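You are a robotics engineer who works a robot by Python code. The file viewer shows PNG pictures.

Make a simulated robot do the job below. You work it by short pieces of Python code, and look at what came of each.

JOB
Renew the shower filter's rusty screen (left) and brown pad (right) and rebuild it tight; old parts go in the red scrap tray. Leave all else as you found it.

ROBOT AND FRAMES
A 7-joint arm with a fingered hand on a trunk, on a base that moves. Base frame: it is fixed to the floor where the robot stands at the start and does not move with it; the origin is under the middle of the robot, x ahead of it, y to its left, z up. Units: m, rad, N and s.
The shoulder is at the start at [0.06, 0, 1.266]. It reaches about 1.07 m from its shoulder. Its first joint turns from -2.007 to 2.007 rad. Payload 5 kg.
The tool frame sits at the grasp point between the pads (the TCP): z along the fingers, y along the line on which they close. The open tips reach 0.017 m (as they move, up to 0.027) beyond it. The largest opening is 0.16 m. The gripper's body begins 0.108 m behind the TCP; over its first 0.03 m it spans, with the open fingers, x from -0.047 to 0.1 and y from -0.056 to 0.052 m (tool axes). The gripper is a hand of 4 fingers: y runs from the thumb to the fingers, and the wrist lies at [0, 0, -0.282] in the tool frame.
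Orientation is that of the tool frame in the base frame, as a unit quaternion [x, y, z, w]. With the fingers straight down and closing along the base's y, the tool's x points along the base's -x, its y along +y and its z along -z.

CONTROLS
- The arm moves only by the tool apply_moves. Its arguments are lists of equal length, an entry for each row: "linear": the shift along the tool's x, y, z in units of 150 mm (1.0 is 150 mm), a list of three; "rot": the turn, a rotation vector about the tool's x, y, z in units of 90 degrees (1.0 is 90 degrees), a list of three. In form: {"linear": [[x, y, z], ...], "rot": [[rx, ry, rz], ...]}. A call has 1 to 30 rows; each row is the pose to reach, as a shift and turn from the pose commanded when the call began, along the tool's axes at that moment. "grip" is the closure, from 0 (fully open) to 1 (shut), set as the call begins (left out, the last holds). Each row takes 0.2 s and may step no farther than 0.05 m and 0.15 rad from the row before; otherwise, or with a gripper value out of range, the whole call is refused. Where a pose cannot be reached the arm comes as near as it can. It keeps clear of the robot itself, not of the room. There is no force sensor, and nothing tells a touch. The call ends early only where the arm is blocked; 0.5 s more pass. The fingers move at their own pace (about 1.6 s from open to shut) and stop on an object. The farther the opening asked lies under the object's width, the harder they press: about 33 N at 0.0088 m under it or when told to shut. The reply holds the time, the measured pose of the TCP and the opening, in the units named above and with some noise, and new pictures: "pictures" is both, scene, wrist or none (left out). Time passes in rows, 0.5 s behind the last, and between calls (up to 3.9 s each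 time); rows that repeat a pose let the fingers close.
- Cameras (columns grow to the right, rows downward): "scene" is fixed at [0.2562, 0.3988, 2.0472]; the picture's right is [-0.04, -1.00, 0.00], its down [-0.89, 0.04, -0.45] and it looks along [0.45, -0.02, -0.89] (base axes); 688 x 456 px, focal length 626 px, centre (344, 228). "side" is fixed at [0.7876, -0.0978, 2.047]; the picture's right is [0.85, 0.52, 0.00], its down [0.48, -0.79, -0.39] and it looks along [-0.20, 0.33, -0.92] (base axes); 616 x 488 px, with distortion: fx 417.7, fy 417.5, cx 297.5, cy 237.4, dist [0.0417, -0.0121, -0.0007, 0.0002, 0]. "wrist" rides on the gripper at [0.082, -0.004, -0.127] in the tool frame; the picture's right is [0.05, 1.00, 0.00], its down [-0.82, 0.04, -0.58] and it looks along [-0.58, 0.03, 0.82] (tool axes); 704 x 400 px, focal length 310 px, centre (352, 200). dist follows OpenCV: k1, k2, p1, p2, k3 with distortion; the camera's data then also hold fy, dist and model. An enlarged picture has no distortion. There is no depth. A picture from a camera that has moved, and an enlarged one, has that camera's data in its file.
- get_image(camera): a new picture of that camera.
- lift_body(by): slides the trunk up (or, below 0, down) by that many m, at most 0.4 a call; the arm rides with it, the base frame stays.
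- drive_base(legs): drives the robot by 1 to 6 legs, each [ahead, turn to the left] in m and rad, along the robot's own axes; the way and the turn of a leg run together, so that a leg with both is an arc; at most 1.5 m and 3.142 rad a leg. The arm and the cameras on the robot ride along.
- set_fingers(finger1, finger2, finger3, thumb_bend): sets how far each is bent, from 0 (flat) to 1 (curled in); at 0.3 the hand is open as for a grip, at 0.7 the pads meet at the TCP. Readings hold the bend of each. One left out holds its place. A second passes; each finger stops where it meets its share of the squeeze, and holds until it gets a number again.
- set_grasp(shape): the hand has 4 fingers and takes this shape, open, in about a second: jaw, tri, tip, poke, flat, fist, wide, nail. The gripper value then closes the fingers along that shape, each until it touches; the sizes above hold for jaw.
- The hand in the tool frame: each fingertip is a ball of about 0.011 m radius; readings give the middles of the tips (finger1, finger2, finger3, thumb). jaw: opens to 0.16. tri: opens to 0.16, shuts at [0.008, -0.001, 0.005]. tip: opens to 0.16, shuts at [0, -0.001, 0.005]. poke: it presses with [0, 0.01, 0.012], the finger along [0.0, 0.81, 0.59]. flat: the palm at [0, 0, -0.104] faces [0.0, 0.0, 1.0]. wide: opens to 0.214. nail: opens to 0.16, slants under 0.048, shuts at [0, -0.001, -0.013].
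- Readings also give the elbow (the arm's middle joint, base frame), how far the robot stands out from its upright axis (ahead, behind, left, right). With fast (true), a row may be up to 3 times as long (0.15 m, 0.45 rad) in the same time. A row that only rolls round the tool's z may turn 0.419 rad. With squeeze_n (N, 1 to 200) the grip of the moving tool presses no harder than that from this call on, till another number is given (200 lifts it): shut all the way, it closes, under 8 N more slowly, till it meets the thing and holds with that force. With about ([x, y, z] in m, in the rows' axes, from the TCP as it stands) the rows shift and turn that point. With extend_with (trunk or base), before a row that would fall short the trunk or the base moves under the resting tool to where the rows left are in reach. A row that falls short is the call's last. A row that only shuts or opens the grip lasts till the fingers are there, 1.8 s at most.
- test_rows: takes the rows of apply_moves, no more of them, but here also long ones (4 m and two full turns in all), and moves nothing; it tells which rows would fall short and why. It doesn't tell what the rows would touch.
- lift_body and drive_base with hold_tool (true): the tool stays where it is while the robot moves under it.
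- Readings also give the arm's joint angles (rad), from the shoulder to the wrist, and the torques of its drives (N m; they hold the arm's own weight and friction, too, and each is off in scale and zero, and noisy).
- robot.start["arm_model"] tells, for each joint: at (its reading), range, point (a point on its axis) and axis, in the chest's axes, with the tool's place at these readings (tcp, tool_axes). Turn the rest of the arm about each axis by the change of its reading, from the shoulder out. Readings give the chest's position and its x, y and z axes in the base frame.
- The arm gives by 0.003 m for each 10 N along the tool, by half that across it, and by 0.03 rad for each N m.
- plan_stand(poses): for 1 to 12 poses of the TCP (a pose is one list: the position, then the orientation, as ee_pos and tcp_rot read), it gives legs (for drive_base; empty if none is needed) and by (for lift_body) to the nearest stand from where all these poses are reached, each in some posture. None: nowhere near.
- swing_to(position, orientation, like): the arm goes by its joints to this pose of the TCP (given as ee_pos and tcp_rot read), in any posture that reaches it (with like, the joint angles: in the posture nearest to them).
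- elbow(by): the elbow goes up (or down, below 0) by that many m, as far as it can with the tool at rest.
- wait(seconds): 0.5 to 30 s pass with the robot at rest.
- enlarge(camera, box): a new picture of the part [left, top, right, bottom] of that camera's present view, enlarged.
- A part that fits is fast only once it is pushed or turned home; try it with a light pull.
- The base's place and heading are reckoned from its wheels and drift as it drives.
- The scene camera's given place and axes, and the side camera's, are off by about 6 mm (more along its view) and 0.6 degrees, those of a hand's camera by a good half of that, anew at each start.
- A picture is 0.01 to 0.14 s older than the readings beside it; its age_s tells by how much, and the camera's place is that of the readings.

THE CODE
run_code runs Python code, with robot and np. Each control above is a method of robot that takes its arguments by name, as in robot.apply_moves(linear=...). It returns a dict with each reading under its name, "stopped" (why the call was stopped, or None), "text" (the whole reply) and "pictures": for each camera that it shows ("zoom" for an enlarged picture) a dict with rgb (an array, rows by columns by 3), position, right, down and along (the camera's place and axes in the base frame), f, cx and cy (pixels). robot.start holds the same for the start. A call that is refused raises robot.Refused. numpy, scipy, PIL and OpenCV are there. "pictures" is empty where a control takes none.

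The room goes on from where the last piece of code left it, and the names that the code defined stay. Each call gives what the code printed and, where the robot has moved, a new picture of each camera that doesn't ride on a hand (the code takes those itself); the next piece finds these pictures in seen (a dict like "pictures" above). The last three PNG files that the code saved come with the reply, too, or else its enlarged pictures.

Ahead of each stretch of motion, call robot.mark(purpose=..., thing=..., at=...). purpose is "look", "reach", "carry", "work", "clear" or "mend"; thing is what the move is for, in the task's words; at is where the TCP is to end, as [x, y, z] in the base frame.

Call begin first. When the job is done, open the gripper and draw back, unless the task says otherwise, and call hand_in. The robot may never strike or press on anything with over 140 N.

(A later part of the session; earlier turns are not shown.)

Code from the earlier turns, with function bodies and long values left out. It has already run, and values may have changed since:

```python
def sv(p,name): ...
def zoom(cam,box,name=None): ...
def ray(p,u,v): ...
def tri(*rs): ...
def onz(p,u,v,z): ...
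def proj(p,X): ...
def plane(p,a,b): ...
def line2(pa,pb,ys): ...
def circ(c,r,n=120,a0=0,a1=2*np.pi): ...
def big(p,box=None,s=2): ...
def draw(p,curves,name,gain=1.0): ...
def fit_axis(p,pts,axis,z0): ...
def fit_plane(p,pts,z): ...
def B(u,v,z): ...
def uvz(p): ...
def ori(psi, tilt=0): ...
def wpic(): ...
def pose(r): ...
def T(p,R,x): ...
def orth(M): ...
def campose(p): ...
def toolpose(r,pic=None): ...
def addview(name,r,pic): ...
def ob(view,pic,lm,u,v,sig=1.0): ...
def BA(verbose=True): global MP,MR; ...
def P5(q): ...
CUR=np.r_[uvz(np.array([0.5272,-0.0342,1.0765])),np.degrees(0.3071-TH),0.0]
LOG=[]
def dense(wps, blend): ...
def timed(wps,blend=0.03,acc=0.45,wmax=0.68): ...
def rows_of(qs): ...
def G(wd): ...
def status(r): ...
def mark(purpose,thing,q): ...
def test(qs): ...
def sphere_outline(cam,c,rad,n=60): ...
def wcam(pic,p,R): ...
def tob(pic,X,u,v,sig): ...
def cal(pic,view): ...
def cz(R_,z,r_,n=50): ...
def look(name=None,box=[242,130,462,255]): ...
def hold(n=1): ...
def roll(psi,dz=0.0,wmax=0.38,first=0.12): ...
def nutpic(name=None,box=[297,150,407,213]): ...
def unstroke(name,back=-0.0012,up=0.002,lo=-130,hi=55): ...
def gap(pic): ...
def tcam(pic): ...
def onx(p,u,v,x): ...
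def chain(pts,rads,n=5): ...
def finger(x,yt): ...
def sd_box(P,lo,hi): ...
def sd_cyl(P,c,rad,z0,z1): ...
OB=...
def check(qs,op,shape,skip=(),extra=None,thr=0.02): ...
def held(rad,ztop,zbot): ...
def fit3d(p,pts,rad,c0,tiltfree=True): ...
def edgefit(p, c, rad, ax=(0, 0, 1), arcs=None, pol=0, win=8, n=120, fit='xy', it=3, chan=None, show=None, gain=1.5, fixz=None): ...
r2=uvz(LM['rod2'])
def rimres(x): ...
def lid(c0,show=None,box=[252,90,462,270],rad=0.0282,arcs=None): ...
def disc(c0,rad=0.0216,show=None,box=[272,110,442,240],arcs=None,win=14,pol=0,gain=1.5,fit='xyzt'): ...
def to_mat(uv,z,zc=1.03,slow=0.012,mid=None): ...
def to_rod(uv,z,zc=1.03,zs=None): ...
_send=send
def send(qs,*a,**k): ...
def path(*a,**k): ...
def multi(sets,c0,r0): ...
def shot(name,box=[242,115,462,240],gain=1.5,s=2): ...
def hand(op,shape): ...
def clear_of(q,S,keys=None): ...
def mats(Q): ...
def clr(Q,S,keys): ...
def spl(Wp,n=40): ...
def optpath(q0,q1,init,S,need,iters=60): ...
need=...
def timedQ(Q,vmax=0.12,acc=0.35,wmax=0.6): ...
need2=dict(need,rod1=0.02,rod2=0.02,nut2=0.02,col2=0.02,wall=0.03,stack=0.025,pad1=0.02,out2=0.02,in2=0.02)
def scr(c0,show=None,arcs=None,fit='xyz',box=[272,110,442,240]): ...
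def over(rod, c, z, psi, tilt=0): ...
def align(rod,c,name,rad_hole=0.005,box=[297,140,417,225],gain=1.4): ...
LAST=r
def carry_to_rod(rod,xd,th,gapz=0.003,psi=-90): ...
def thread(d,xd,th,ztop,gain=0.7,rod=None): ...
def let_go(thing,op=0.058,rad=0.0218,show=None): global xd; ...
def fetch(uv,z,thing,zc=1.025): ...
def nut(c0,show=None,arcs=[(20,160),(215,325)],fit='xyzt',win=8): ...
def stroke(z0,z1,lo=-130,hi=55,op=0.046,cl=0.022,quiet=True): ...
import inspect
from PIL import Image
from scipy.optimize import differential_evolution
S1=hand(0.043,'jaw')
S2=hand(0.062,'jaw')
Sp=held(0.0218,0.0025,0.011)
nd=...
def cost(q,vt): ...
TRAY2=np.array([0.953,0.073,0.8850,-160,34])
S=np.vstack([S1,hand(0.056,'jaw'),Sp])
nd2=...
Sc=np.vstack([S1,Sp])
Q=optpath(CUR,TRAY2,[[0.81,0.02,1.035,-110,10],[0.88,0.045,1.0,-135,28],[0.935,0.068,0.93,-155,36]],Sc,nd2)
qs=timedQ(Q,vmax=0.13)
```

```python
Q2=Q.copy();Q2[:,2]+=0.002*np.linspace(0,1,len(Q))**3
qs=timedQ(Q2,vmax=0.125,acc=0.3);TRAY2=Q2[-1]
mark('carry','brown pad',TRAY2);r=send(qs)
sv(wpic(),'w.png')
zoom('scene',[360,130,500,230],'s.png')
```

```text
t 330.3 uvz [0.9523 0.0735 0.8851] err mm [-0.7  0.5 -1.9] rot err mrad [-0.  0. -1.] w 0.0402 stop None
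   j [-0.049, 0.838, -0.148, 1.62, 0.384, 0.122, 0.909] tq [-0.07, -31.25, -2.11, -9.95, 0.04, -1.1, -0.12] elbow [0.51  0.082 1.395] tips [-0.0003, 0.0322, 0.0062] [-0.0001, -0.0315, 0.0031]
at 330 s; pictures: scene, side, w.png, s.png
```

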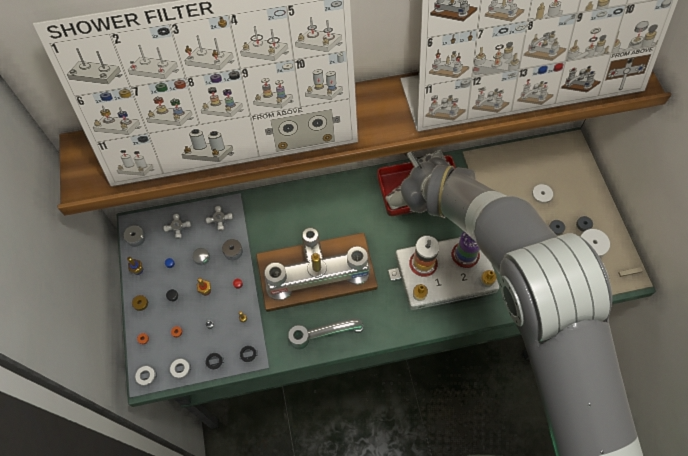

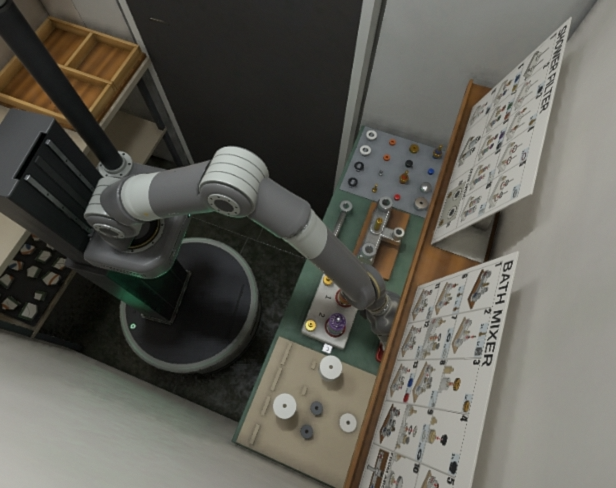

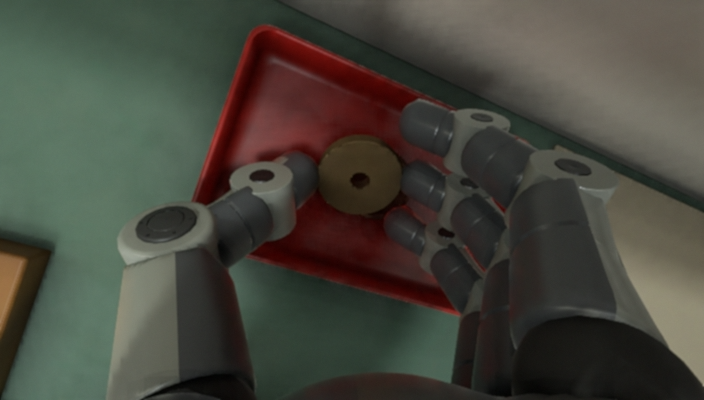

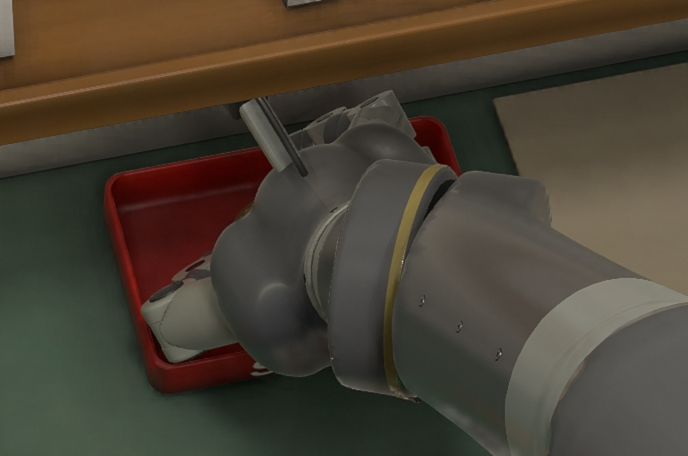

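```python
mark('clear','brown pad',[0.87,0.02,0.97])
r=send(hold(2),grip=G(0.055))
sv(wpic(),'w.png')
print(LAST.keys())
```

```text
t 331.7 uvz [0.9521 0.0737 0.8853] err mm [-0.9  0.7 -1.7] rot err mrad [-3. -2.  2.] w 0.0544 stop None
   j [-0.049, 0.838, -0.147, 1.62, 0.382, 0.122, 0.909] tq [-0.45, -30.91, -2.58, -10.88, -0.02, -0.99, -0.09] elbow [0.51  0.082 1.395] tips [-0.0001, 0.0375, 0.0066] [-0.0003, -0.0387, 0.0045]
dict_keys(['stopped', 'text', 'time_s', 'ee_pos', 'tcp_rot', 'grip_width', 'shape', 'bend', 'fingertips', 'joint angles', 'joint torques', 'elbow', "joints allow a turn about the tool's z of", 'trunk travel left (down, up)', 'robot x, y, heading', 'stands out', 'chest position', 'chest axes', 'pictures'])
at 332 s; pictures: scene, side, w.png
```

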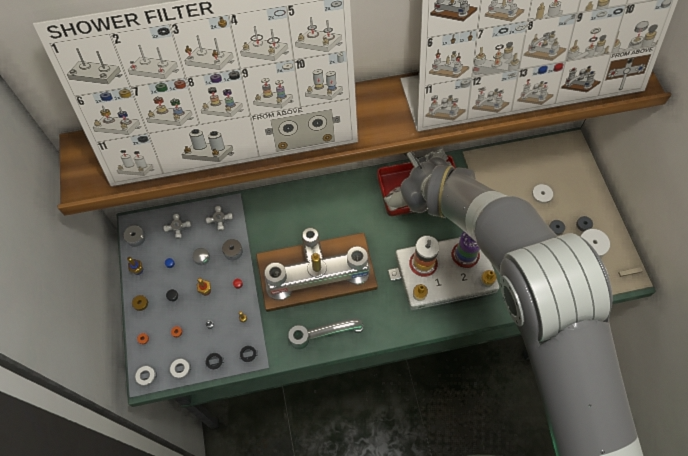

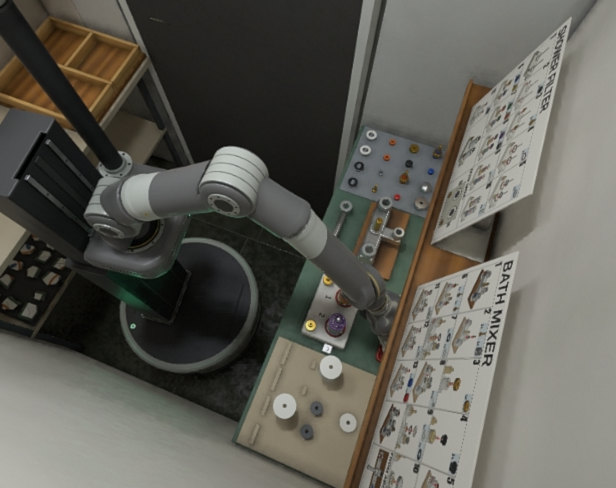

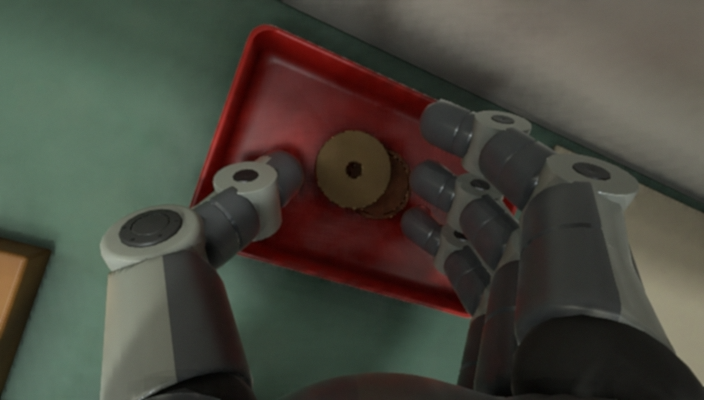

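```python
for q,r in LOG:
    if r.get('shape') and 'nail' in str(r['shape']):
        print(r['time_s'],np.round(q,4),'w',r['grip_width'],'z act',round(uvz(np.array(r['ee_pos']))[2],4),np.round(np.array(r['fingertips'])[:,1:],4).tolist(),r['bend'])
```

```text
156.5 [  0.7704   0.1038   0.935  -75.       0.    ] w 0.0525 z act 0.9344 [[0.122, -0.0106], [0.0337, -0.0104], [0.125, -0.0146], [-0.0369, -0.0104]] [0.04, 0.62, 0.02, 0.95]
157.9 [  0.7712   0.1035   0.8915 -75.       0.    ] w 0.0481 z act 0.8898 [[0.1253, -0.0145], [0.0338, -0.0121], [0.1228, -0.0134], [-0.0356, -0.0142]] [0.02, 0.62, 0.02, 0.46]
158.4 [  0.7712   0.1035   0.8897 -75.       0.    ] w 0.0481 z act 0.8884 [[0.1253, -0.0145], [0.0338, -0.0121], [0.1228, -0.0134], [-0.0356, -0.0142]] [0.02, 0.62, 0.02, 0.46]
160.1 [  0.7712   0.1035   0.8897 -75.       0.    ] w 0.0332 z act 0.8885 [[0.1067, -0.0017], [0.0269, -0.0126], [0.1101, -0.0039], [-0.0314, -0.0145]] [0.17, 0.67, 0.14, 0.51]
161.5 [  0.771    0.1035   0.9127 -75.       0.    ] w 0.0332 z act 0.9109 [[0.1, 0.0022], [0.0269, -0.0126], [0.0998, 0.0026], [-0.0314, -0.0145]] [0.23, 0.67, 0.22, 0.51]
164.1 [  0.7715   0.1037   1.005  -75.       0.    ] w 0.0334 z act 1.0041 [[0.1, 0.0022], [0.0269, -0.0126], [0.0998, 0.0026], [-0.0314, -0.0145]] [0.23, 0.67, 0.23, 0.51]
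168.0 [   0.953    0.05     0.884 -167.      35.   ] w 0.0334 z act 0.8829 [[0.1, 0.0022], [0.0269, -0.0126], [0.0998, 0.0026], [-0.0314, -0.0145]] [0.23, 0.67, 0.23, 0.51]
169.5 [   0.953    0.05     0.884 -167.      35.   ] w 0.0477 z act 0.8831 [[0.1248, -0.0139], [0.0338, -0.0112], [0.1234, -0.0141], [-0.0357, -0.0138]] [0.02, 0.62, 0.03, 0.46]
175.9 [ 0.668 -0.17   0.975 48.    -0.   ] w 0.0476 z act 0.9733 [[0.1234, -0.0149], [0.0338, -0.0112], [0.1237, -0.0149], [-0.0357, -0.0138]] [0.02, 0.62, 0.02, 0.46]
178.0 [ 0.6722 -0.2415  0.875  45.      0.    ] w 0.0476 z act 0.8756 [[0.1234, -0.0149], [0.0338, -0.0112], [0.1237, -0.0149], [-0.0357, -0.0138]] [0.02, 0.62, 0.02, 0.46]
178.9 [ 0.6722 -0.2415  0.8625 45.      0.    ] w 0.0476 z act 0.862 [[0.1234, -0.0149], [0.0338, -0.0112], [0.1237, -0.0149], [-0.0357, -0.0138]] [0.02, 0.62, 0.02, 0.46]
181.8 [ 0.6722 -0.2415  0.8925 45.      0.    ] w 0.0327 z act 0.8912 [[0.1004, 0.0019], [0.0255, -0.0119], [0.1007, 0.0022], [-0.0316, -0.0134]] [0.22, 0.67, 0.22, 0.51]
186.5 [  0.7718   0.1042   0.9934 -75.       0.    ] w 0.0327 z act 0.9926 [[0.0998, 0.0024], [0.0255, -0.0119], [0.1007, 0.0022], [-0.0316, -0.0134]] [0.22, 0.67, 0.22, 0.51]
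189.5 [  0.7718   0.1039   0.8902 -75.       0.    ] w 0.032 z act 0.8898 [[0.0998, 0.0024], [0.0275, -0.0115], [0.1007, 0.0022], [-0.0301, -0.0133]] [0.22, 0.67, 0.22, 0.51]
190.9 [  0.7718   0.1039   0.8902 -75.       0.    ] w 0.0485 z act 0.8896 [[0.1242, -0.014], [0.0337, -0.0119], [0.1213, -0.0111], [-0.0353, -0.0135]] [0.02, 0.62, 0.04, 0.46]
194.6 [  0.7897  -0.1966   0.975  -90.       0.    ] w 0.0485 z act 0.9734 [[0.1248, -0.0153], [0.0337, -0.0119], [0.1252, -0.0144], [-0.0353, -0.0135]] [0.02, 0.62, 0.01, 0.46]
at 332 s; pictures: none, as the robot has not moved
```

```python
Sopen=np.vstack([hand(0.16,'tip'),hand(0.10,'tip'),hand(0.055,'jaw'),hand(0.16,'jaw'),hand(0.048,'nail')])
for W0 in ([0.915,0.04,0.935,-168,33],[0.905,0.03,0.93,-170,33],[0.90,0.03,0.93,-172,32],[0.91,0.05,0.925,-170,34]):
    print(W0,{k:round(v*1000) for k,v in clear_of(W0,Sopen).items() if v<0.04})
Sn=hand(0.048,'nail')
for t in (16,17,18,19,20):
  for ps in (-180,-174):
    q=[0.8838,-0.1996,0.858,ps,t];print(t,ps,{k:round(v*1000,1) for k,v in clear_of(q,Sn).items() if v<0.03})
for q in ([0.880,-0.1996,0.875,-174,18],[0.872,-0.1996,0.90,-174,20],[0.875,-0.18,0.92,-174,25]):
    print(q,{k:round(v*1000,1) for k,v in clear_of(q,Sn).items() if v<0.04})
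```

```text
[0.915, 0.04, 0.935, -168, 33] {'shelf': 19, 'rod2': 32, 'trayf': 28, 'trayl': 31, 'trayr': 30}
[0.905, 0.03, 0.93, -170, 33] {'shelf': 23, 'rod2': 22, 'trayf': 23, 'trayl': 31, 'trayr': 24}
[0.9, 0.03, 0.93, -172, 32] {'shelf': 23, 'rod2': 23, 'trayf': 25, 'trayl': 33, 'trayr': 25, 'slv1': 36}
[0.91, 0.05, 0.925, -170, 34] {'shelf': 28, 'rod1': 30, 'rod2': 25, 'col1': 34, 'trayf': 17, 'trayl': 22, 'trayr': 26}
16 -180 {'shelf': 9.2, 'wall': 19.9, 'mat': -0.3, 'newpad': -0.7}
16 -174 {'shelf': 9.2, 'wall': 17.4, 'mat': 3.3, 'newpad': -0.3, 'slv1': 26.8}
17 -180 {'shelf': 14.0, 'wall': 19.9, 'mat': -0.9, 'newpad': -0.7}
17 -174 {'shelf': 14.0, 'wall': 17.4, 'mat': 3.0, 'newpad': -0.3, 'slv1': 26.0}
18 -180 {'shelf': 18.8, 'wall': 19.9, 'mat': -1.4, 'newpad': -0.8}
18 -174 {'shelf': 18.8, 'wall': 17.4, 'mat': 2.6, 'newpad': -0.4, 'slv1': 25.1}
19 -180 {'shelf': 23.6, 'wall': 19.9, 'mat': -2.0, 'newpad': -0.8}
19 -174 {'shelf': 23.6, 'wall': 17.4, 'mat': 2.3, 'newpad': -0.4, 'slv1': 24.3}
20 -180 {'shelf': 28.4, 'wall': 19.9, 'mat': -2.6, 'newpad': -0.8}
20 -174 {'shelf': 28.4, 'wall': 17.4, 'mat': 1.9, 'newpad': -0.5, 'slv1': 23.5}
[0.88, -0.1996, 0.875, -174, 18] {'shelf': 22.1, 'wall': 17.4, 'mat': 19.6, 'newpad': 14.1, 'slv1': 21.7}
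[0.872, -0.1996, 0.9, -174, 20] {'shelf': 39.4, 'wall': 17.4, 'newpad': 38.5, 'slv1': 14.5}
[0.875, -0.18, 0.92, -174, 25] {'shelf': 34.2, 'wall': 37.0, 'slv1': 16.3}
at 332 s; pictures: none, as the robot has not moved
```

```python
W0=np.array([0.906,0.035,0.93,-170,33])
Sj=hand(0.055,'jaw')
Q=optpath(CUR,W0,[[0.945,0.066,0.908,-162,35],[0.928,0.052,0.925,-166,34.5]],Sj,nd2)
qs=timedQ(Q,vmax=0.12);print(np.round(qs,3));check(qs,0.055,'jaw');test(qs)
mark('clear','brown pad',W0);send(qs)
sv(wpic(),'w.png')
H=np.array([0.8795,-0.1996,0.874,-174,17.5])
nd3={'shelf':0.02,'board':0.02,'back':0.02,'rod1':0.02,'rod2':0.02,'col1':0.02,'col2':0.02,'trayf':0.016,'trayl':0.016,'trayr':0.016,'mat':0.02,'base':0.015,'slv1':0.018,'slv2':0.02,'wall':0.02,'newpad':0.016,'nutm2':0.02,'nut1':0.02}
Sm=np.vstack([hand(0.048,'nail'),hand(0.09,'tip')[:30]])
Qh=optpath(CUR,H,[[0.90,-0.05,0.928,-171,30],[0.892,-0.13,0.915,-172,25],[0.882,-0.19,0.895,-174,20]],hand(0.048,'nail'),nd3)
qh=timedQ(Qh,vmax=0.11);print(np.round(qh,3));check(qh,0.048,'nail',thr=0.03);check(qh[:7],0.16,'tip',thr=0.03);check(qh[:10],0.1,'tip',thr=0.03);test(qh)
```

```text
via [[0.937, 0.055, 0.907, -162.635, 34.189], [0.923, 0.045, 0.92, -165.987, 33.557]] {'shelf': 21, 'back': 22, 'rod2': 23, 'trayf': 13, 'trayb': 17, 'trayl': 11, 'trayr': 17, 'mat': 10}
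[[   0.95     0.069    0.891 -160.483   34.078]
 [   0.94     0.058    0.903 -162.075   34.215]
 [   0.926    0.047    0.918 -165.31    33.693]
 [   0.911    0.038    0.927 -168.816   33.14 ]
 [   0.906    0.035    0.93  -170.      33.   ]]
clear mm {'mat': (10.2, [-0.03, 0.038, 0.007]), 'trayf': (12.6, [0.0, -0.052, -0.028]), 'trayb': (17.4, [0.03, 0.038, 0.007]), 'trayl': (10.8, [0.0, -0.045, -0.014]), 'trayr': (17.4, [-0.03, 0.046, -0.004])}
every row is in reach
fingertips at the last pose, as now bent (base frame): [[0.925, 0.164, 0.943], [0.902, 0.155, 0.927], [0.878, 0.146, 0.911], [0.876, 0.228, 0.922]]
t 333.2 uvz [0.9071 0.0354 0.9279] err mm [ 1.1  0.4 -2.1] rot err mrad [-4. -0. -0.] w 0.0544 stop None
   j [0.031, 0.672, -0.117, 1.791, 0.438, 0.138, 0.937] tq [-0.46, -27.37, -2.24, -10.66, -0.06, -0.86, -0.09] elbow [0.473 0.051 1.44 ] tips [-0.0001, 0.0375, 0.0066] [0.0001, -0.0405, 0.0042]
via [[0.9, -0.029, 0.92, -171.092, 29.045], [0.894, -0.09, 0.91, -172.229, 25.092], [0.889, -0.147, 0.901, -173.448, 21.12]] {'shelf': 20, 'rod2': 22, 'mat': 19, 'slv1': 18, 'wall': 17, 'newpad': 13}
[[   0.905    0.028    0.929 -170.113   32.591]
 [   0.904    0.01     0.926 -170.435   31.43 ]
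 [   0.902   -0.012    0.923 -170.799   30.111]
 [   0.9     -0.033    0.919 -171.164   28.783]
 [   0.898   -0.054    0.916 -171.535   27.44 ]
 [   0.896   -0.075    0.912 -171.93    26.068]
 [   0.894   -0.096    0.909 -172.37    24.653]
 [   0.892   -0.117    0.907 -172.844   23.199]
 [   0.89    -0.139    0.903 -173.287   21.738]
 [   0.887   -0.159    0.896 -173.618   20.331]
 [   0.884   -0.178    0.887 -173.829   19.009]
 [   0.881   -0.194    0.877 -173.959   17.893]
 [   0.88    -0.2      0.874 -174.      17.5  ]]
clear mm {'shelf': (20.3, [0.0, 0.0, -0.282]), 'wall': (17.4, [-0.03, 0.124, -0.014]), 'mat': (18.8, [-0.03, 0.124, -0.014]), 'rod2': (21.7, [-0.05, 0.0, -0.145]), 'newpad': (13.3, [0.0, -0.033, -0.014]), 'slv1': (18.0, [0.0, -0.065, -0.069])}
clear mm {'shelf': (23.3, [0.087, -0.004, -0.134]), 'rod2': (21.7, [-0.05, 0.0, -0.145]), 'trayf': (13.4, [0.0, -0.092, 0.004]), 'trayl': (29.0, [0.0, -0.092, 0.004]), 'trayr': (16.6, [0.0, -0.092, 0.004]), 'slv1': (27.1, [-0.03, 0.078, -0.062])}
clear mm {'shelf': (23.3, [0.087, -0.004, -0.134]), 'mat': (26.2, [0.0, -0.062, 0.004]), 'rod2': (21.7, [-0.05, 0.0, -0.145]), 'newpad': (18.5, [0.0, 0.061, 0.009]), 'trayf': (14.1, [0.0, -0.062, 0.004]), 'trayr': (14.1, [0.0, -0.062, 0.004]), 'slv1': (21.2, [0.0, -0.06, -0.068])}
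every row is in reach
fingertips at the last pose, as now bent (base frame): [[0.94, -0.074, 0.877], [0.913, -0.082, 0.867], [0.885, -0.09, 0.858], [0.891, -0.007, 0.868]]
at 333 s; pictures: scene, side, w.png
```

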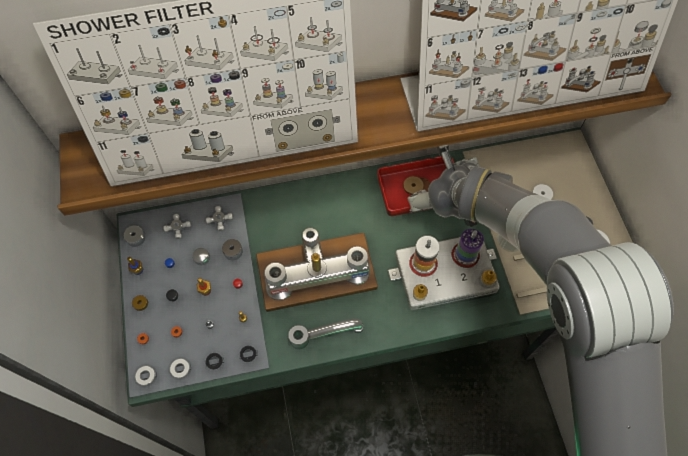

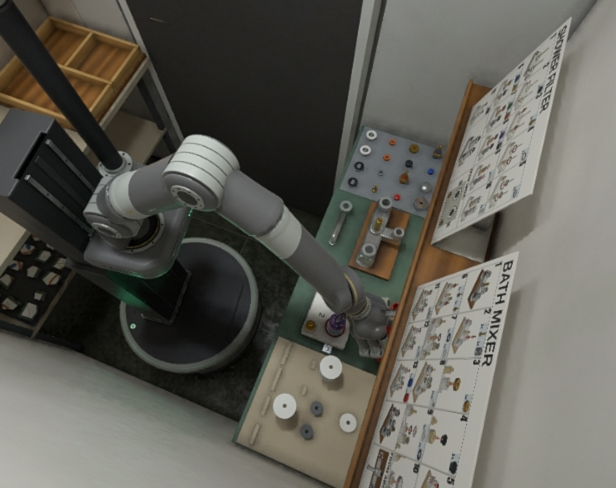

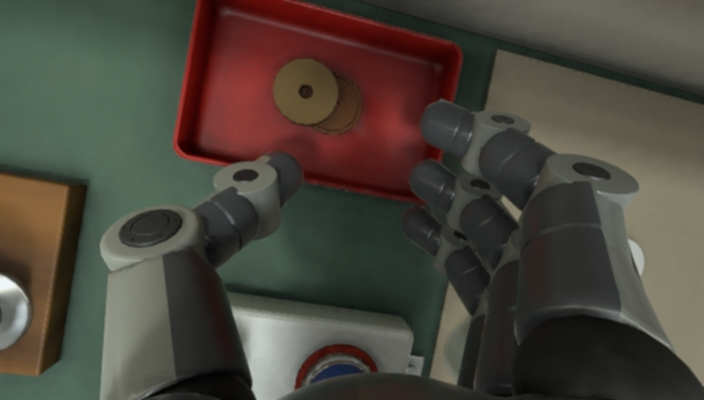

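```python
Qh2=Qh.copy();s=np.linspace(0,1,len(Qh));Qh2[:,2]+=0.004*np.sin(np.pi*s/2)**2+0.003*np.sin(np.pi*s);Qh2[:,4]+=0.5*np.sin(np.pi*s)
qh=timedQ(Qh2,vmax=0.10,acc=0.25);check(qh,0.048,'nail',thr=0.03)
mark('reach','new white pad',[0.8838,-0.1996,0.858])
r=robot.set_grasp(shape='nail');print(r['stopped'],r['grip_width'])
r=send(qh,grip=G(0.047));print(r['fingertips'],r['bend'])
sv(wpic(),'w.png');pic=shot('z.png',box=[242,100,462,240],gain=1.3)
```

```text
clear mm {'shelf': (20.3, [0.0, 0.0, -0.282]), 'wall': (17.4, [-0.03, 0.124, -0.014]), 'mat': (22.8, [-0.03, 0.124, -0.014]), 'rod2': (22.0, [-0.05, 0.0, -0.145]), 'newpad': (17.0, [0.0, -0.033, -0.014]), 'slv1': (18.2, [0.0, -0.074, -0.057])}
None 0.1593
t 337.5 uvz [ 0.8812 -0.2005  0.8778] err mm [ 1.7 -0.9 -0.2] rot err mrad [ 3. -6.  1.] w 0.048 stop None
   j [0.435, 0.867, -0.103, 1.463, 0.206, 0.639, 0.653] tq [-1.23, -32.1, -2.06, -10.81, 0.22, -0.5, -0.01] elbow [ 0.507 -0.07   1.387] tips [0.0003, 0.0341, -0.0121] [-0.0003, -0.0365, -0.0131]
[[0.0299, 0.1243, -0.0153], [0.0003, 0.0341, -0.0121], [-0.0303, 0.1251, -0.0149], [-0.0003, -0.0365, -0.0131]] [0.02, 0.62, 0.02, 0.46]
at 337 s; pictures: scene, side, w.png, z.png
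```

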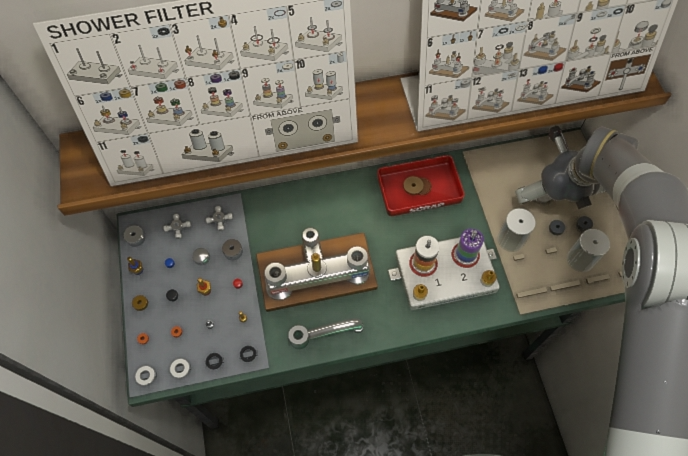

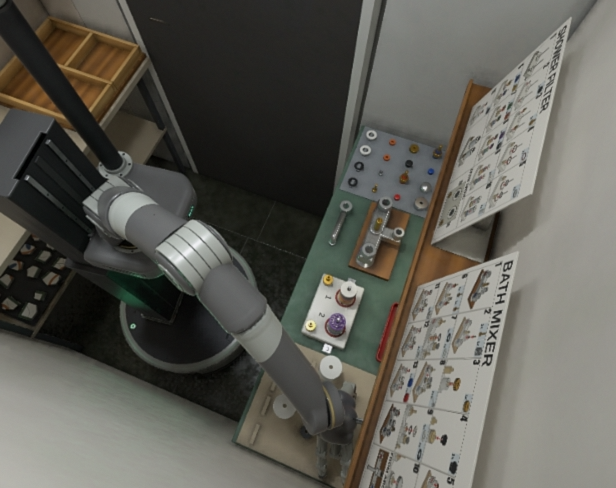

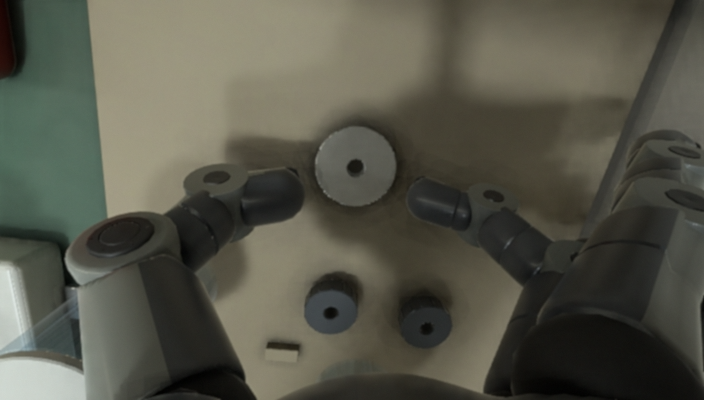

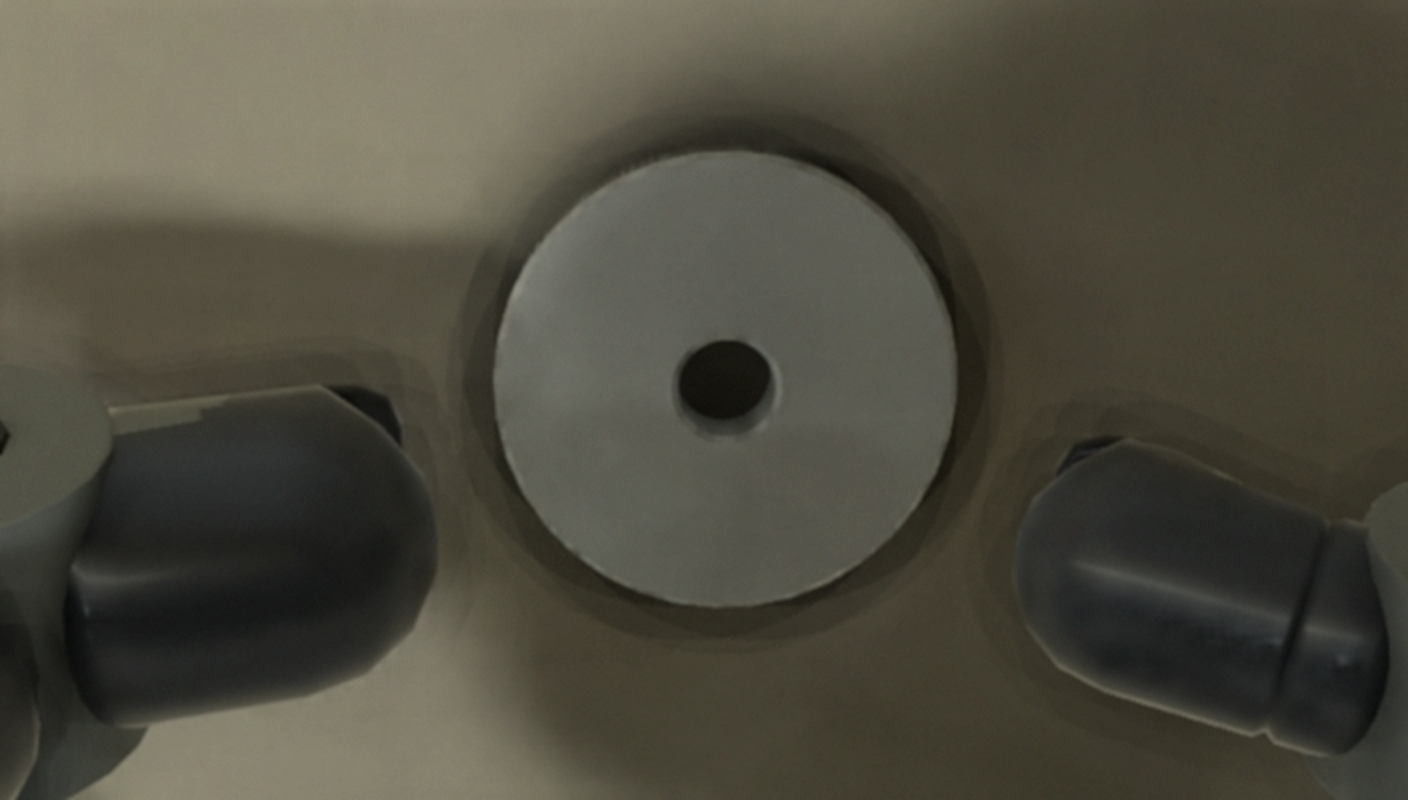

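```python
pic=zoom('wrist',[292,115,422,215]);p,R=toolpose(LAST,pic);wc=wcam(pic,p,R)
x,e=edgefit(wc,B(0.8838,-0.1996,0.862),0.0216,fit='xyz',win=16)
x,e=edgefit(wc,x[:3],0.0216,fit='xyz',win=5,show='f.png',arcs=[(140,400-360+360)] if False else [(150,359),(0,30)]);print(uvz(x[:3]),e)
x2,e=edgefit(wc,x[:3],0.0216,fit='xyz',win=5);print(uvz(x2[:3]),e)
x3,e=edgefit(wc,B(0.8838,-0.1996,0.862),0.0216,fit='xyr',win=16);print(uvz(x3[:3]),x3[3],e)
print('in tool',R.inv().apply(x[:3]-p), 'tcp',uvz(p))
for nm,uv,box in (('nut2',(0.7947,-0.196),[292,262,372,342]),('nut1',(0.793,-0.2583),[388,276,468,356])):
    pc=zoom('wrist',box);w2=wcam(pc,p,R)
    y,e=edgefit(w2,B(*uv,0.870),0.0157,fit='xyz',win=16,arcs=[(170,359),(0,10)])
    y,e=edgefit(w2,y[:3],0.0157,fit='xyz',win=6,show=nm+'.png',gain=2.5);print(nm,uvz(y[:3]),e)
```

```text
[ 0.8855 -0.1991  0.8644] 0.2318730864417362
[ 0.8855 -0.1991  0.8645] 0.24009770251890758
[ 0.885  -0.1993  0.862 ] 0.02192587042891939 0.24071545352899734
in tool [ 0.0009 -0.0001  0.0139] tcp [ 0.8803 -0.1993  0.8774]
nut2 [ 0.7994 -0.1972  0.873 ] 0.2722128756173944
nut1 [ 0.7953 -0.2565  0.8729] 0.6944381922299632
at 337 s; pictures: f.png, nut2.png, nut1.png
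```

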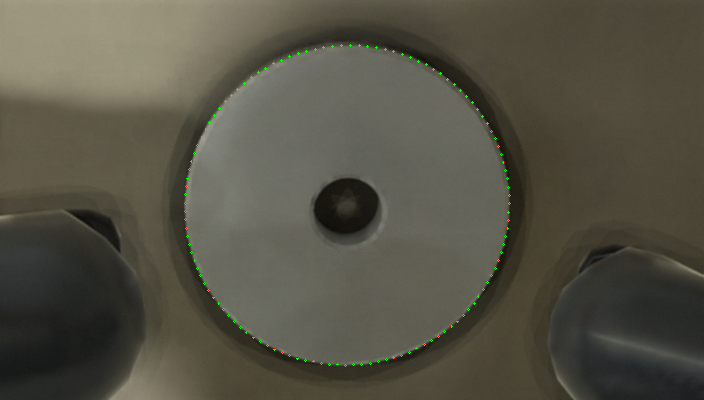

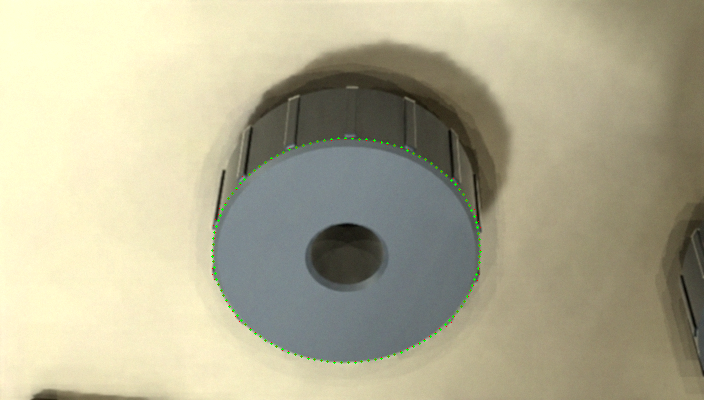

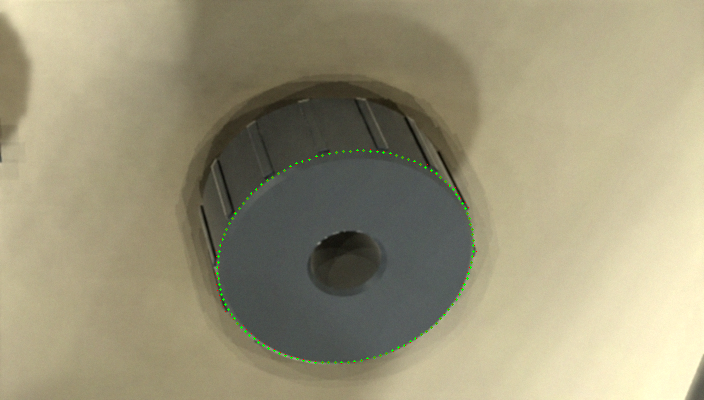

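```python
GP=np.array([0.8845,-0.2013,0.8606,-174,17.5])
qs=path(([0.8835,-0.201,0.867,-174,17.5],0.04,0.002),(GP,0.022));print(np.round(qs,4));check(qs,0.048,'nail',thr=0.02)
r=send(qs);print(r['fingertips'])
def padfit(c0,show=None,arcs=None,box=[282,115,432,235],fit='xyz',win=14):
    pic=zoom('wrist',box);p,R=toolpose(LAST,pic);tc=tcam(pic);ax=R.inv().apply([0,0,-1.])
    x,e=edgefit(tc,c0,0.0216,ax=ax,fit='xyz',win=win,arcs=arcs)
    x,e=edgefit(tc,x[:3],0.0216,ax=ax,fit=fit,win=5,show=show,arcs=arcs,gain=1.6)
    print('pad in tool',np.round(x,4),round(e,2),'uvz',uvz(T(p,R,x[:3])),'tcp',uvz(p));return x,pic
xd,pic=padfit(np.array([0.001,-0.002,-0.003]),'f.png',arcs=[(20,160),(220,320)])
sv(wpic(),'w.png')
```

```text
[[   0.8811   -0.2002    0.8736 -174.       17.5   ]
 [   0.8832   -0.2009    0.8676 -174.       17.5   ]
 [   0.884    -0.2012    0.8636 -174.       17.5   ]
 [   0.8845   -0.2013    0.8606 -174.       17.5   ]]
clear mm {'shelf': (15.5, [0.0, 0.0, -0.282]), 'wall': (15.7, [-0.03, 0.124, -0.014]), 'mat': (5.4, [-0.03, 0.124, -0.014]), 'newpad': (0.3, [0.0, -0.033, -0.014])}
t 338.7 uvz [ 0.8843 -0.2026  0.862 ] err mm [-0.2 -1.3  1.4] rot err mrad [ 5. -0.  1.] w 0.048 stop None
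   j [0.435, 0.911, -0.105, 1.426, 0.208, 0.639, 0.656] tq [-0.16, -31.78, -1.94, -10.84, 0.21, -0.53, -0.08] elbow [ 0.517 -0.072  1.372] tips [0.0003, 0.0341, -0.0121] [-0.0003, -0.0365, -0.0131]
[[0.0299, 0.1243, -0.0153], [0.0003, 0.0341, -0.0121], [-0.0303, 0.1251, -0.0149], [-0.0003, -0.0365, -0.0131]]
pad in tool [ 0.0015 -0.0021 -0.0035  0.0216  0.      0.    ] 0.24 uvz [ 0.8846 -0.1988  0.8652] tcp [ 0.8844 -0.201   0.8615]
at 339 s; pictures: scene, side, f.png, w.png
```

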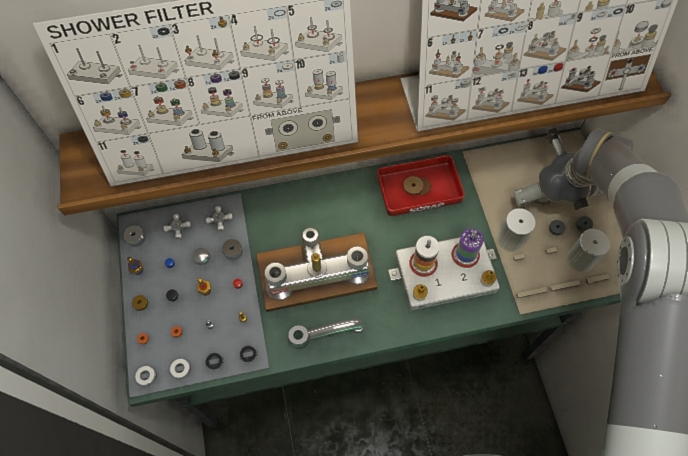

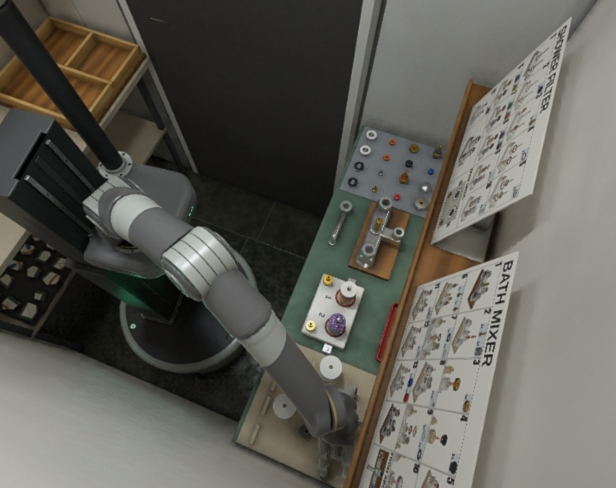

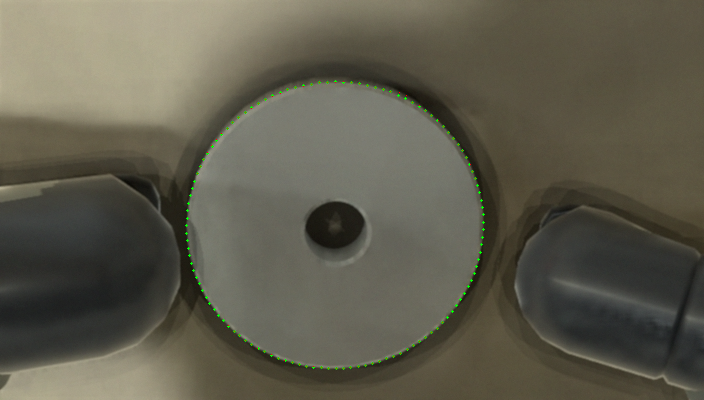

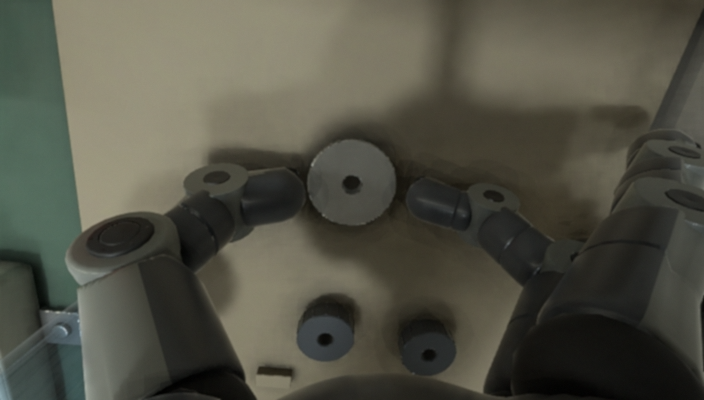

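```python
mark('reach','new white pad',GP)
r=send(hold(2),grip=G(0.024),sq=5);print(r['fingertips'],r['bend'])
xd,pic=padfit(xd[:3],'f.png',arcs=[(30,150),(230,310)])
sv(wpic(),'w.png')
```

```text
t 340.0 uvz [ 0.8842 -0.2041  0.8603] err mm [-0.3 -2.8 -0.3] rot err mrad [-0.  0.  0.] w 0.0323 stop None
   j [0.431, 0.911, -0.11, 1.428, 0.204, 0.635, 0.66] tq [-2.09, -31.04, -0.44, -9.4, 0.43, 0.29, 0.01] elbow [ 0.516 -0.072  1.372] tips [-0.0002, 0.0254, -0.011] [-0.0001, -0.0309, -0.0129]
[[0.0302, 0.1112, -0.0043], [-0.0002, 0.0254, -0.011], [-0.0301, 0.1167, -0.0084], [-0.0001, -0.0309, -0.0129]] [0.14, 0.67, 0.09, 0.51]
pad in tool [ 0.0023 -0.001  -0.0043  0.0216  0.      0.    ] 0.43 uvz [ 0.885  -0.2015  0.8653] tcp [ 0.8842 -0.2027  0.8605]
at 340 s; pictures: scene, side, f.png, w.png
```

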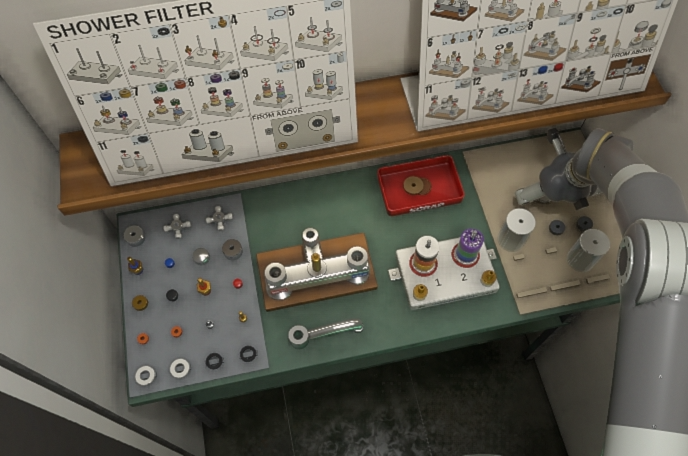

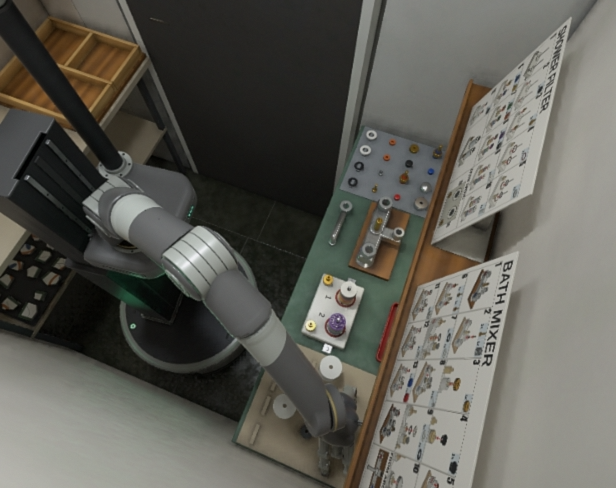

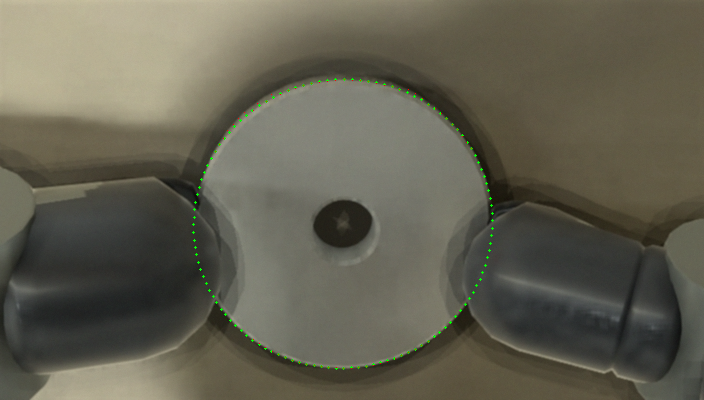

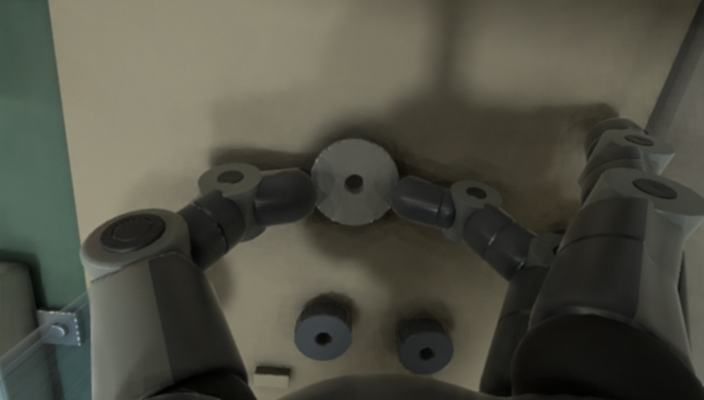

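```python
mark('carry','new white pad',[0.7707,0.0137,0.9665])
qs=[CUR+np.array([du,0,dz,0,0]) for du,dz in ((0,0.003),(-0.0005,0.009),(-0.002,0.017),(-0.004,0.024))]
r=send(qs);print(r['fingertips'],r['bend'])
xd,pic=padfit(xd[:3],'f.png',arcs=[(20,160),(225,315)],fit='xyzt')
sv(wpic(),'w.png');zoom('side',[310,385,390,465],'s.png')
```

```text
t 341.2 uvz [ 0.8803 -0.2011  0.884 ] err mm [-0.2  0.2 -0.6] rot err mrad [2. 2. 1.] w 0.0323 stop None
   j [0.428, 0.864, -0.117, 1.449, 0.194, 0.667, 0.654] tq [-0.72, -31.6, -2.27, -11.45, 0.09, -0.38, -0.08] elbow [ 0.506 -0.07   1.386] tips [-0.0002, 0.0254, -0.011] [-0.0001, -0.0309, -0.0129]
[[0.0302, 0.1003, 0.0018], [-0.0002, 0.0254, -0.011], [-0.0302, 0.1016, 0.0011], [-0.0001, -0.0309, -0.0129]] [0.23, 0.67, 0.22, 0.51]
pad in tool [ 0.0019 -0.001  -0.0019  0.0216 -0.2242  0.0193] 0.26 uvz [ 0.8816 -0.1996  0.8861] tcp [ 0.8804 -0.2008  0.8838]
at 341 s; pictures: scene, side, f.png, w.png, s.png
```

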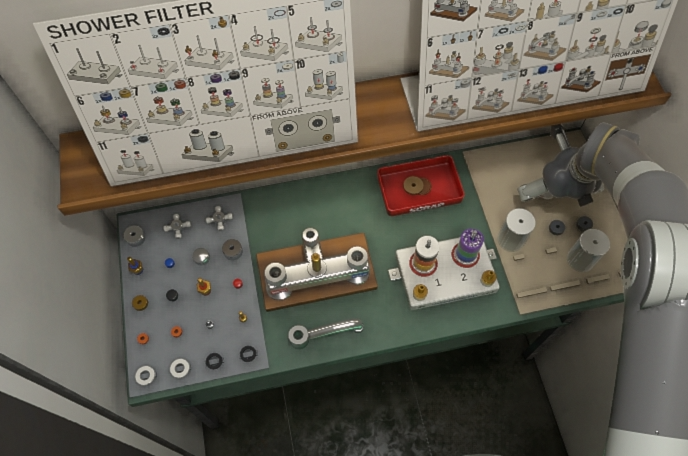

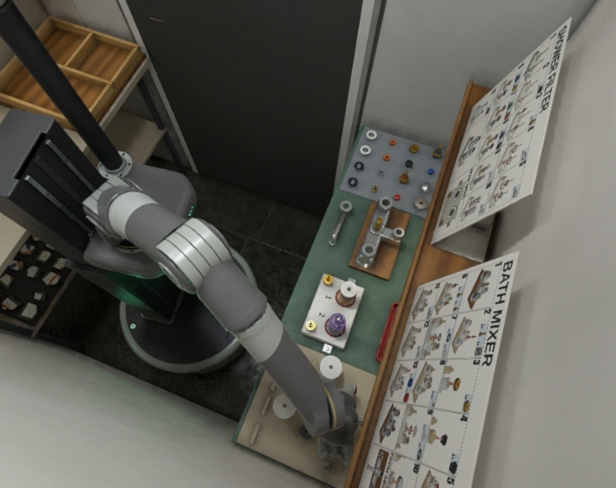

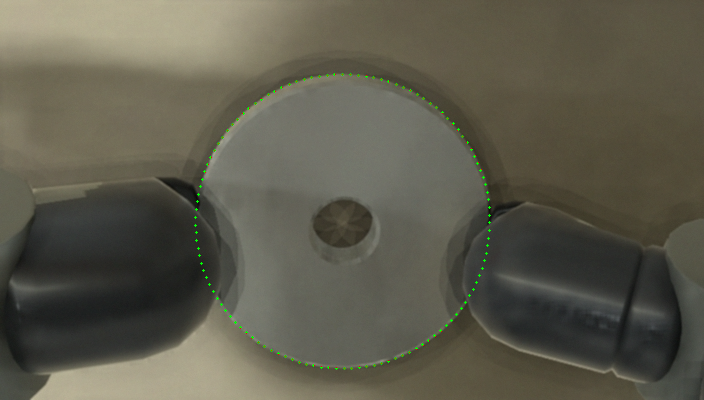

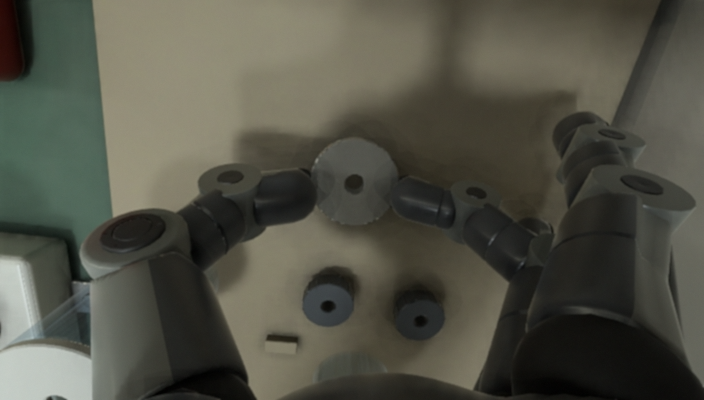

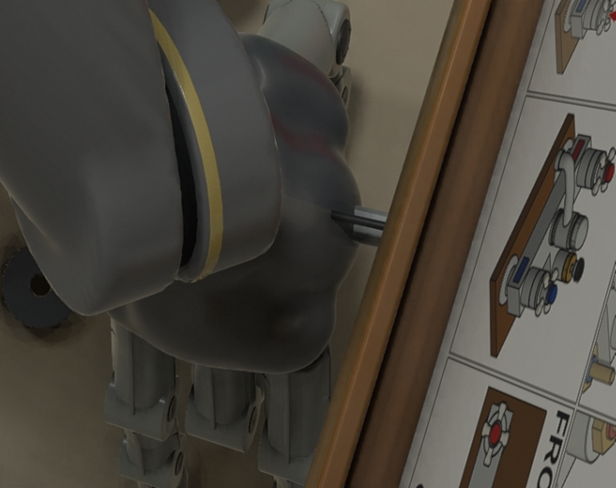

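```python
OB.pop('newpad',None)
cpad=np.array([0.0017,-0.0012,-0.0038])
for ps,tl in ((-174,17.5),(-165,17.5),(-160,16),(-174,14)):
    q=over(r2,cpad,0.9660,ps,tl)
    print(np.round(q,4),[{k:round(v*1000,1) for k,v in clear_of(q,hand(op,'nailsq')).items() if v<0.02} for op in (0.038,0.048)])
```

```text
[   0.7703    0.0123    0.9619 -174.       17.5   ] [{'rod1': 13.3, 'rod2': 8.4, 'col1': 4.8, 'col2': 2.2, 'slv1': 7.6}, {'rod1': 11.4, 'rod2': 13.4, 'col1': 1.0, 'col2': 4.0, 'slv1': 7.6}]
[   0.7706    0.0121    0.962  -165.       17.5   ] [{'rod1': 19.7, 'rod2': 8.8, 'col1': 7.4, 'col2': 1.1, 'slv1': 5.7}, {'rod1': 18.3, 'rod2': 13.7, 'col1': 3.8, 'col2': 3.0, 'slv1': 5.7}]
[   0.7706    0.012     0.962  -160.       16.    ] [{'rod2': 8.7, 'col1': 10.1, 'col2': 0.9, 'slv1': 8.2}, {'rod2': 13.6, 'col1': 6.8, 'col2': 2.7, 'slv1': 8.2}]
[   0.7701    0.0123    0.9619 -174.       14.    ] [{'rod1': 12.7, 'rod2': 8.3, 'col1': 5.0, 'col2': 2.6, 'slv1': 8.9}, {'rod1': 10.8, 'rod2': 13.3, 'col1': 1.3, 'col2': 4.4, 'slv1': 8.9}]
at 341 s; pictures: none, as the robot has not moved
```

```python
HV=np.array(over(r2,cpad,r2[2]+0.0085+0.005,-170,17.0));print(HV)
Spad=np.array([[*(cpad+R_),0] for R_ in [ori(-174,17.5).inv().apply([0.0218*np.cos(t),0.0218*np.sin(t),-z]) for t in np.linspace(0,2*np.pi,12,endpoint=False) for z in (0,0.0085)]])
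Sc=np.vstack([hand(0.038,'nailsq'),Spad])
nd4={'shelf':0.022,'board':0.025,'rod1':0.02,'rod2':0.016,'col1':0.02,'col2':0.02,'mat':0.02,'base':0.02,'slv1':0.022,'slv2':0.025,'wall':0.02,'nutm2':0.02,'nut1':0.02}
HV0=HV+np.array([0,0,0.012,0,0])
Q=optpath(CUR,HV0,[[0.865,-0.19,0.935,-174,22],[0.825,-0.14,0.99,-173,20],[0.785,-0.04,1.02,-171,17.5]],Sc,nd4)
Qf=np.vstack([Q[:-3],spl([Q[-3],0.5*(Q[-1]+HV)+[0,0,0.003,0,0],HV],12)])
qs=timedQ(Qf,vmax=0.10,acc=0.2);print(np.round(qs,4));check(qs,0.038,'nailsq',extra=Spad,thr=0.025);test(qs)
```

```text
[   0.7704    0.0122    0.9968 -170.       17.    ]
via [[0.851, -0.172, 0.96, -198.105, 39.267], [0.812, -0.127, 0.981, -175.533, 30.306], [0.787, -0.061, 1.004, -170.885, 22.457]] {'shelf': 19, 'rod2': 16, 'mat': 13, 'slv1': 22, 'slv2': 25, 'wall': 16, 'nut1': 28}
[[   0.8795   -0.2003    0.888  -175.4113   18.621 ]
 [   0.8776   -0.1984    0.8946 -178.1928   20.8336]
 [   0.8741   -0.1949    0.9066 -183.0987   24.7652]
 [   0.8699   -0.1906    0.92   -188.328    29.0499]
 [   0.8645   -0.1854    0.9347 -193.4392   33.4741]
 [   0.857    -0.178     0.951  -197.5203   37.6783]
 [   0.8468   -0.1682    0.9645 -197.2526   39.5543]
 [   0.835    -0.1564    0.9723 -191.5291   38.0436]
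 [   0.8258   -0.1462    0.9759 -185.2939   35.4351]
 [   0.8173   -0.1353    0.9787 -179.2369   32.4347]
 [   0.8081   -0.1205    0.9831 -173.713    29.0654]
 [   0.8005   -0.1035    0.9894 -171.0122   26.4402]
 [   0.7944   -0.0861    0.9961 -170.4131   24.5415]
 [   0.7893   -0.068     1.002  -170.7267   23.0125]
 [   0.7846   -0.0494    1.0061 -171.015    21.5827]
 [   0.78     -0.0304    1.0082 -170.9364   20.1525]
 [   0.7756   -0.0112    1.0089 -170.5961   18.7288]
 [   0.7716    0.0068    1.0085 -170.1446   17.3977]
 [   0.7703    0.0128    1.0006 -169.984    16.956 ]
 [   0.7704    0.0122    0.9968 -170.       17.    ]]
clear mm {'shelf': (19.3, [0.0, 0.0, -0.282]), 'wall': (15.7, [-0.03, 0.124, -0.014]), 'mat': (12.7, [-0.03, 0.095, 0.003]), 'rod2': (16.4, [-0.006, -0.023, 0.002]), 'slv1': (21.6, [0.0, -0.074, -0.057]), 'slv2': (24.8, [-0.03, 0.09, -0.047])}
every row is in reach
fingertips at the last pose, as now bent (base frame): [[0.818, 0.061, 1.007], [0.762, 0.12, 1.007], [0.764, 0.04, 0.991], [0.743, 0.173, 1.007]]
at 341 s; pictures: scene, side
```

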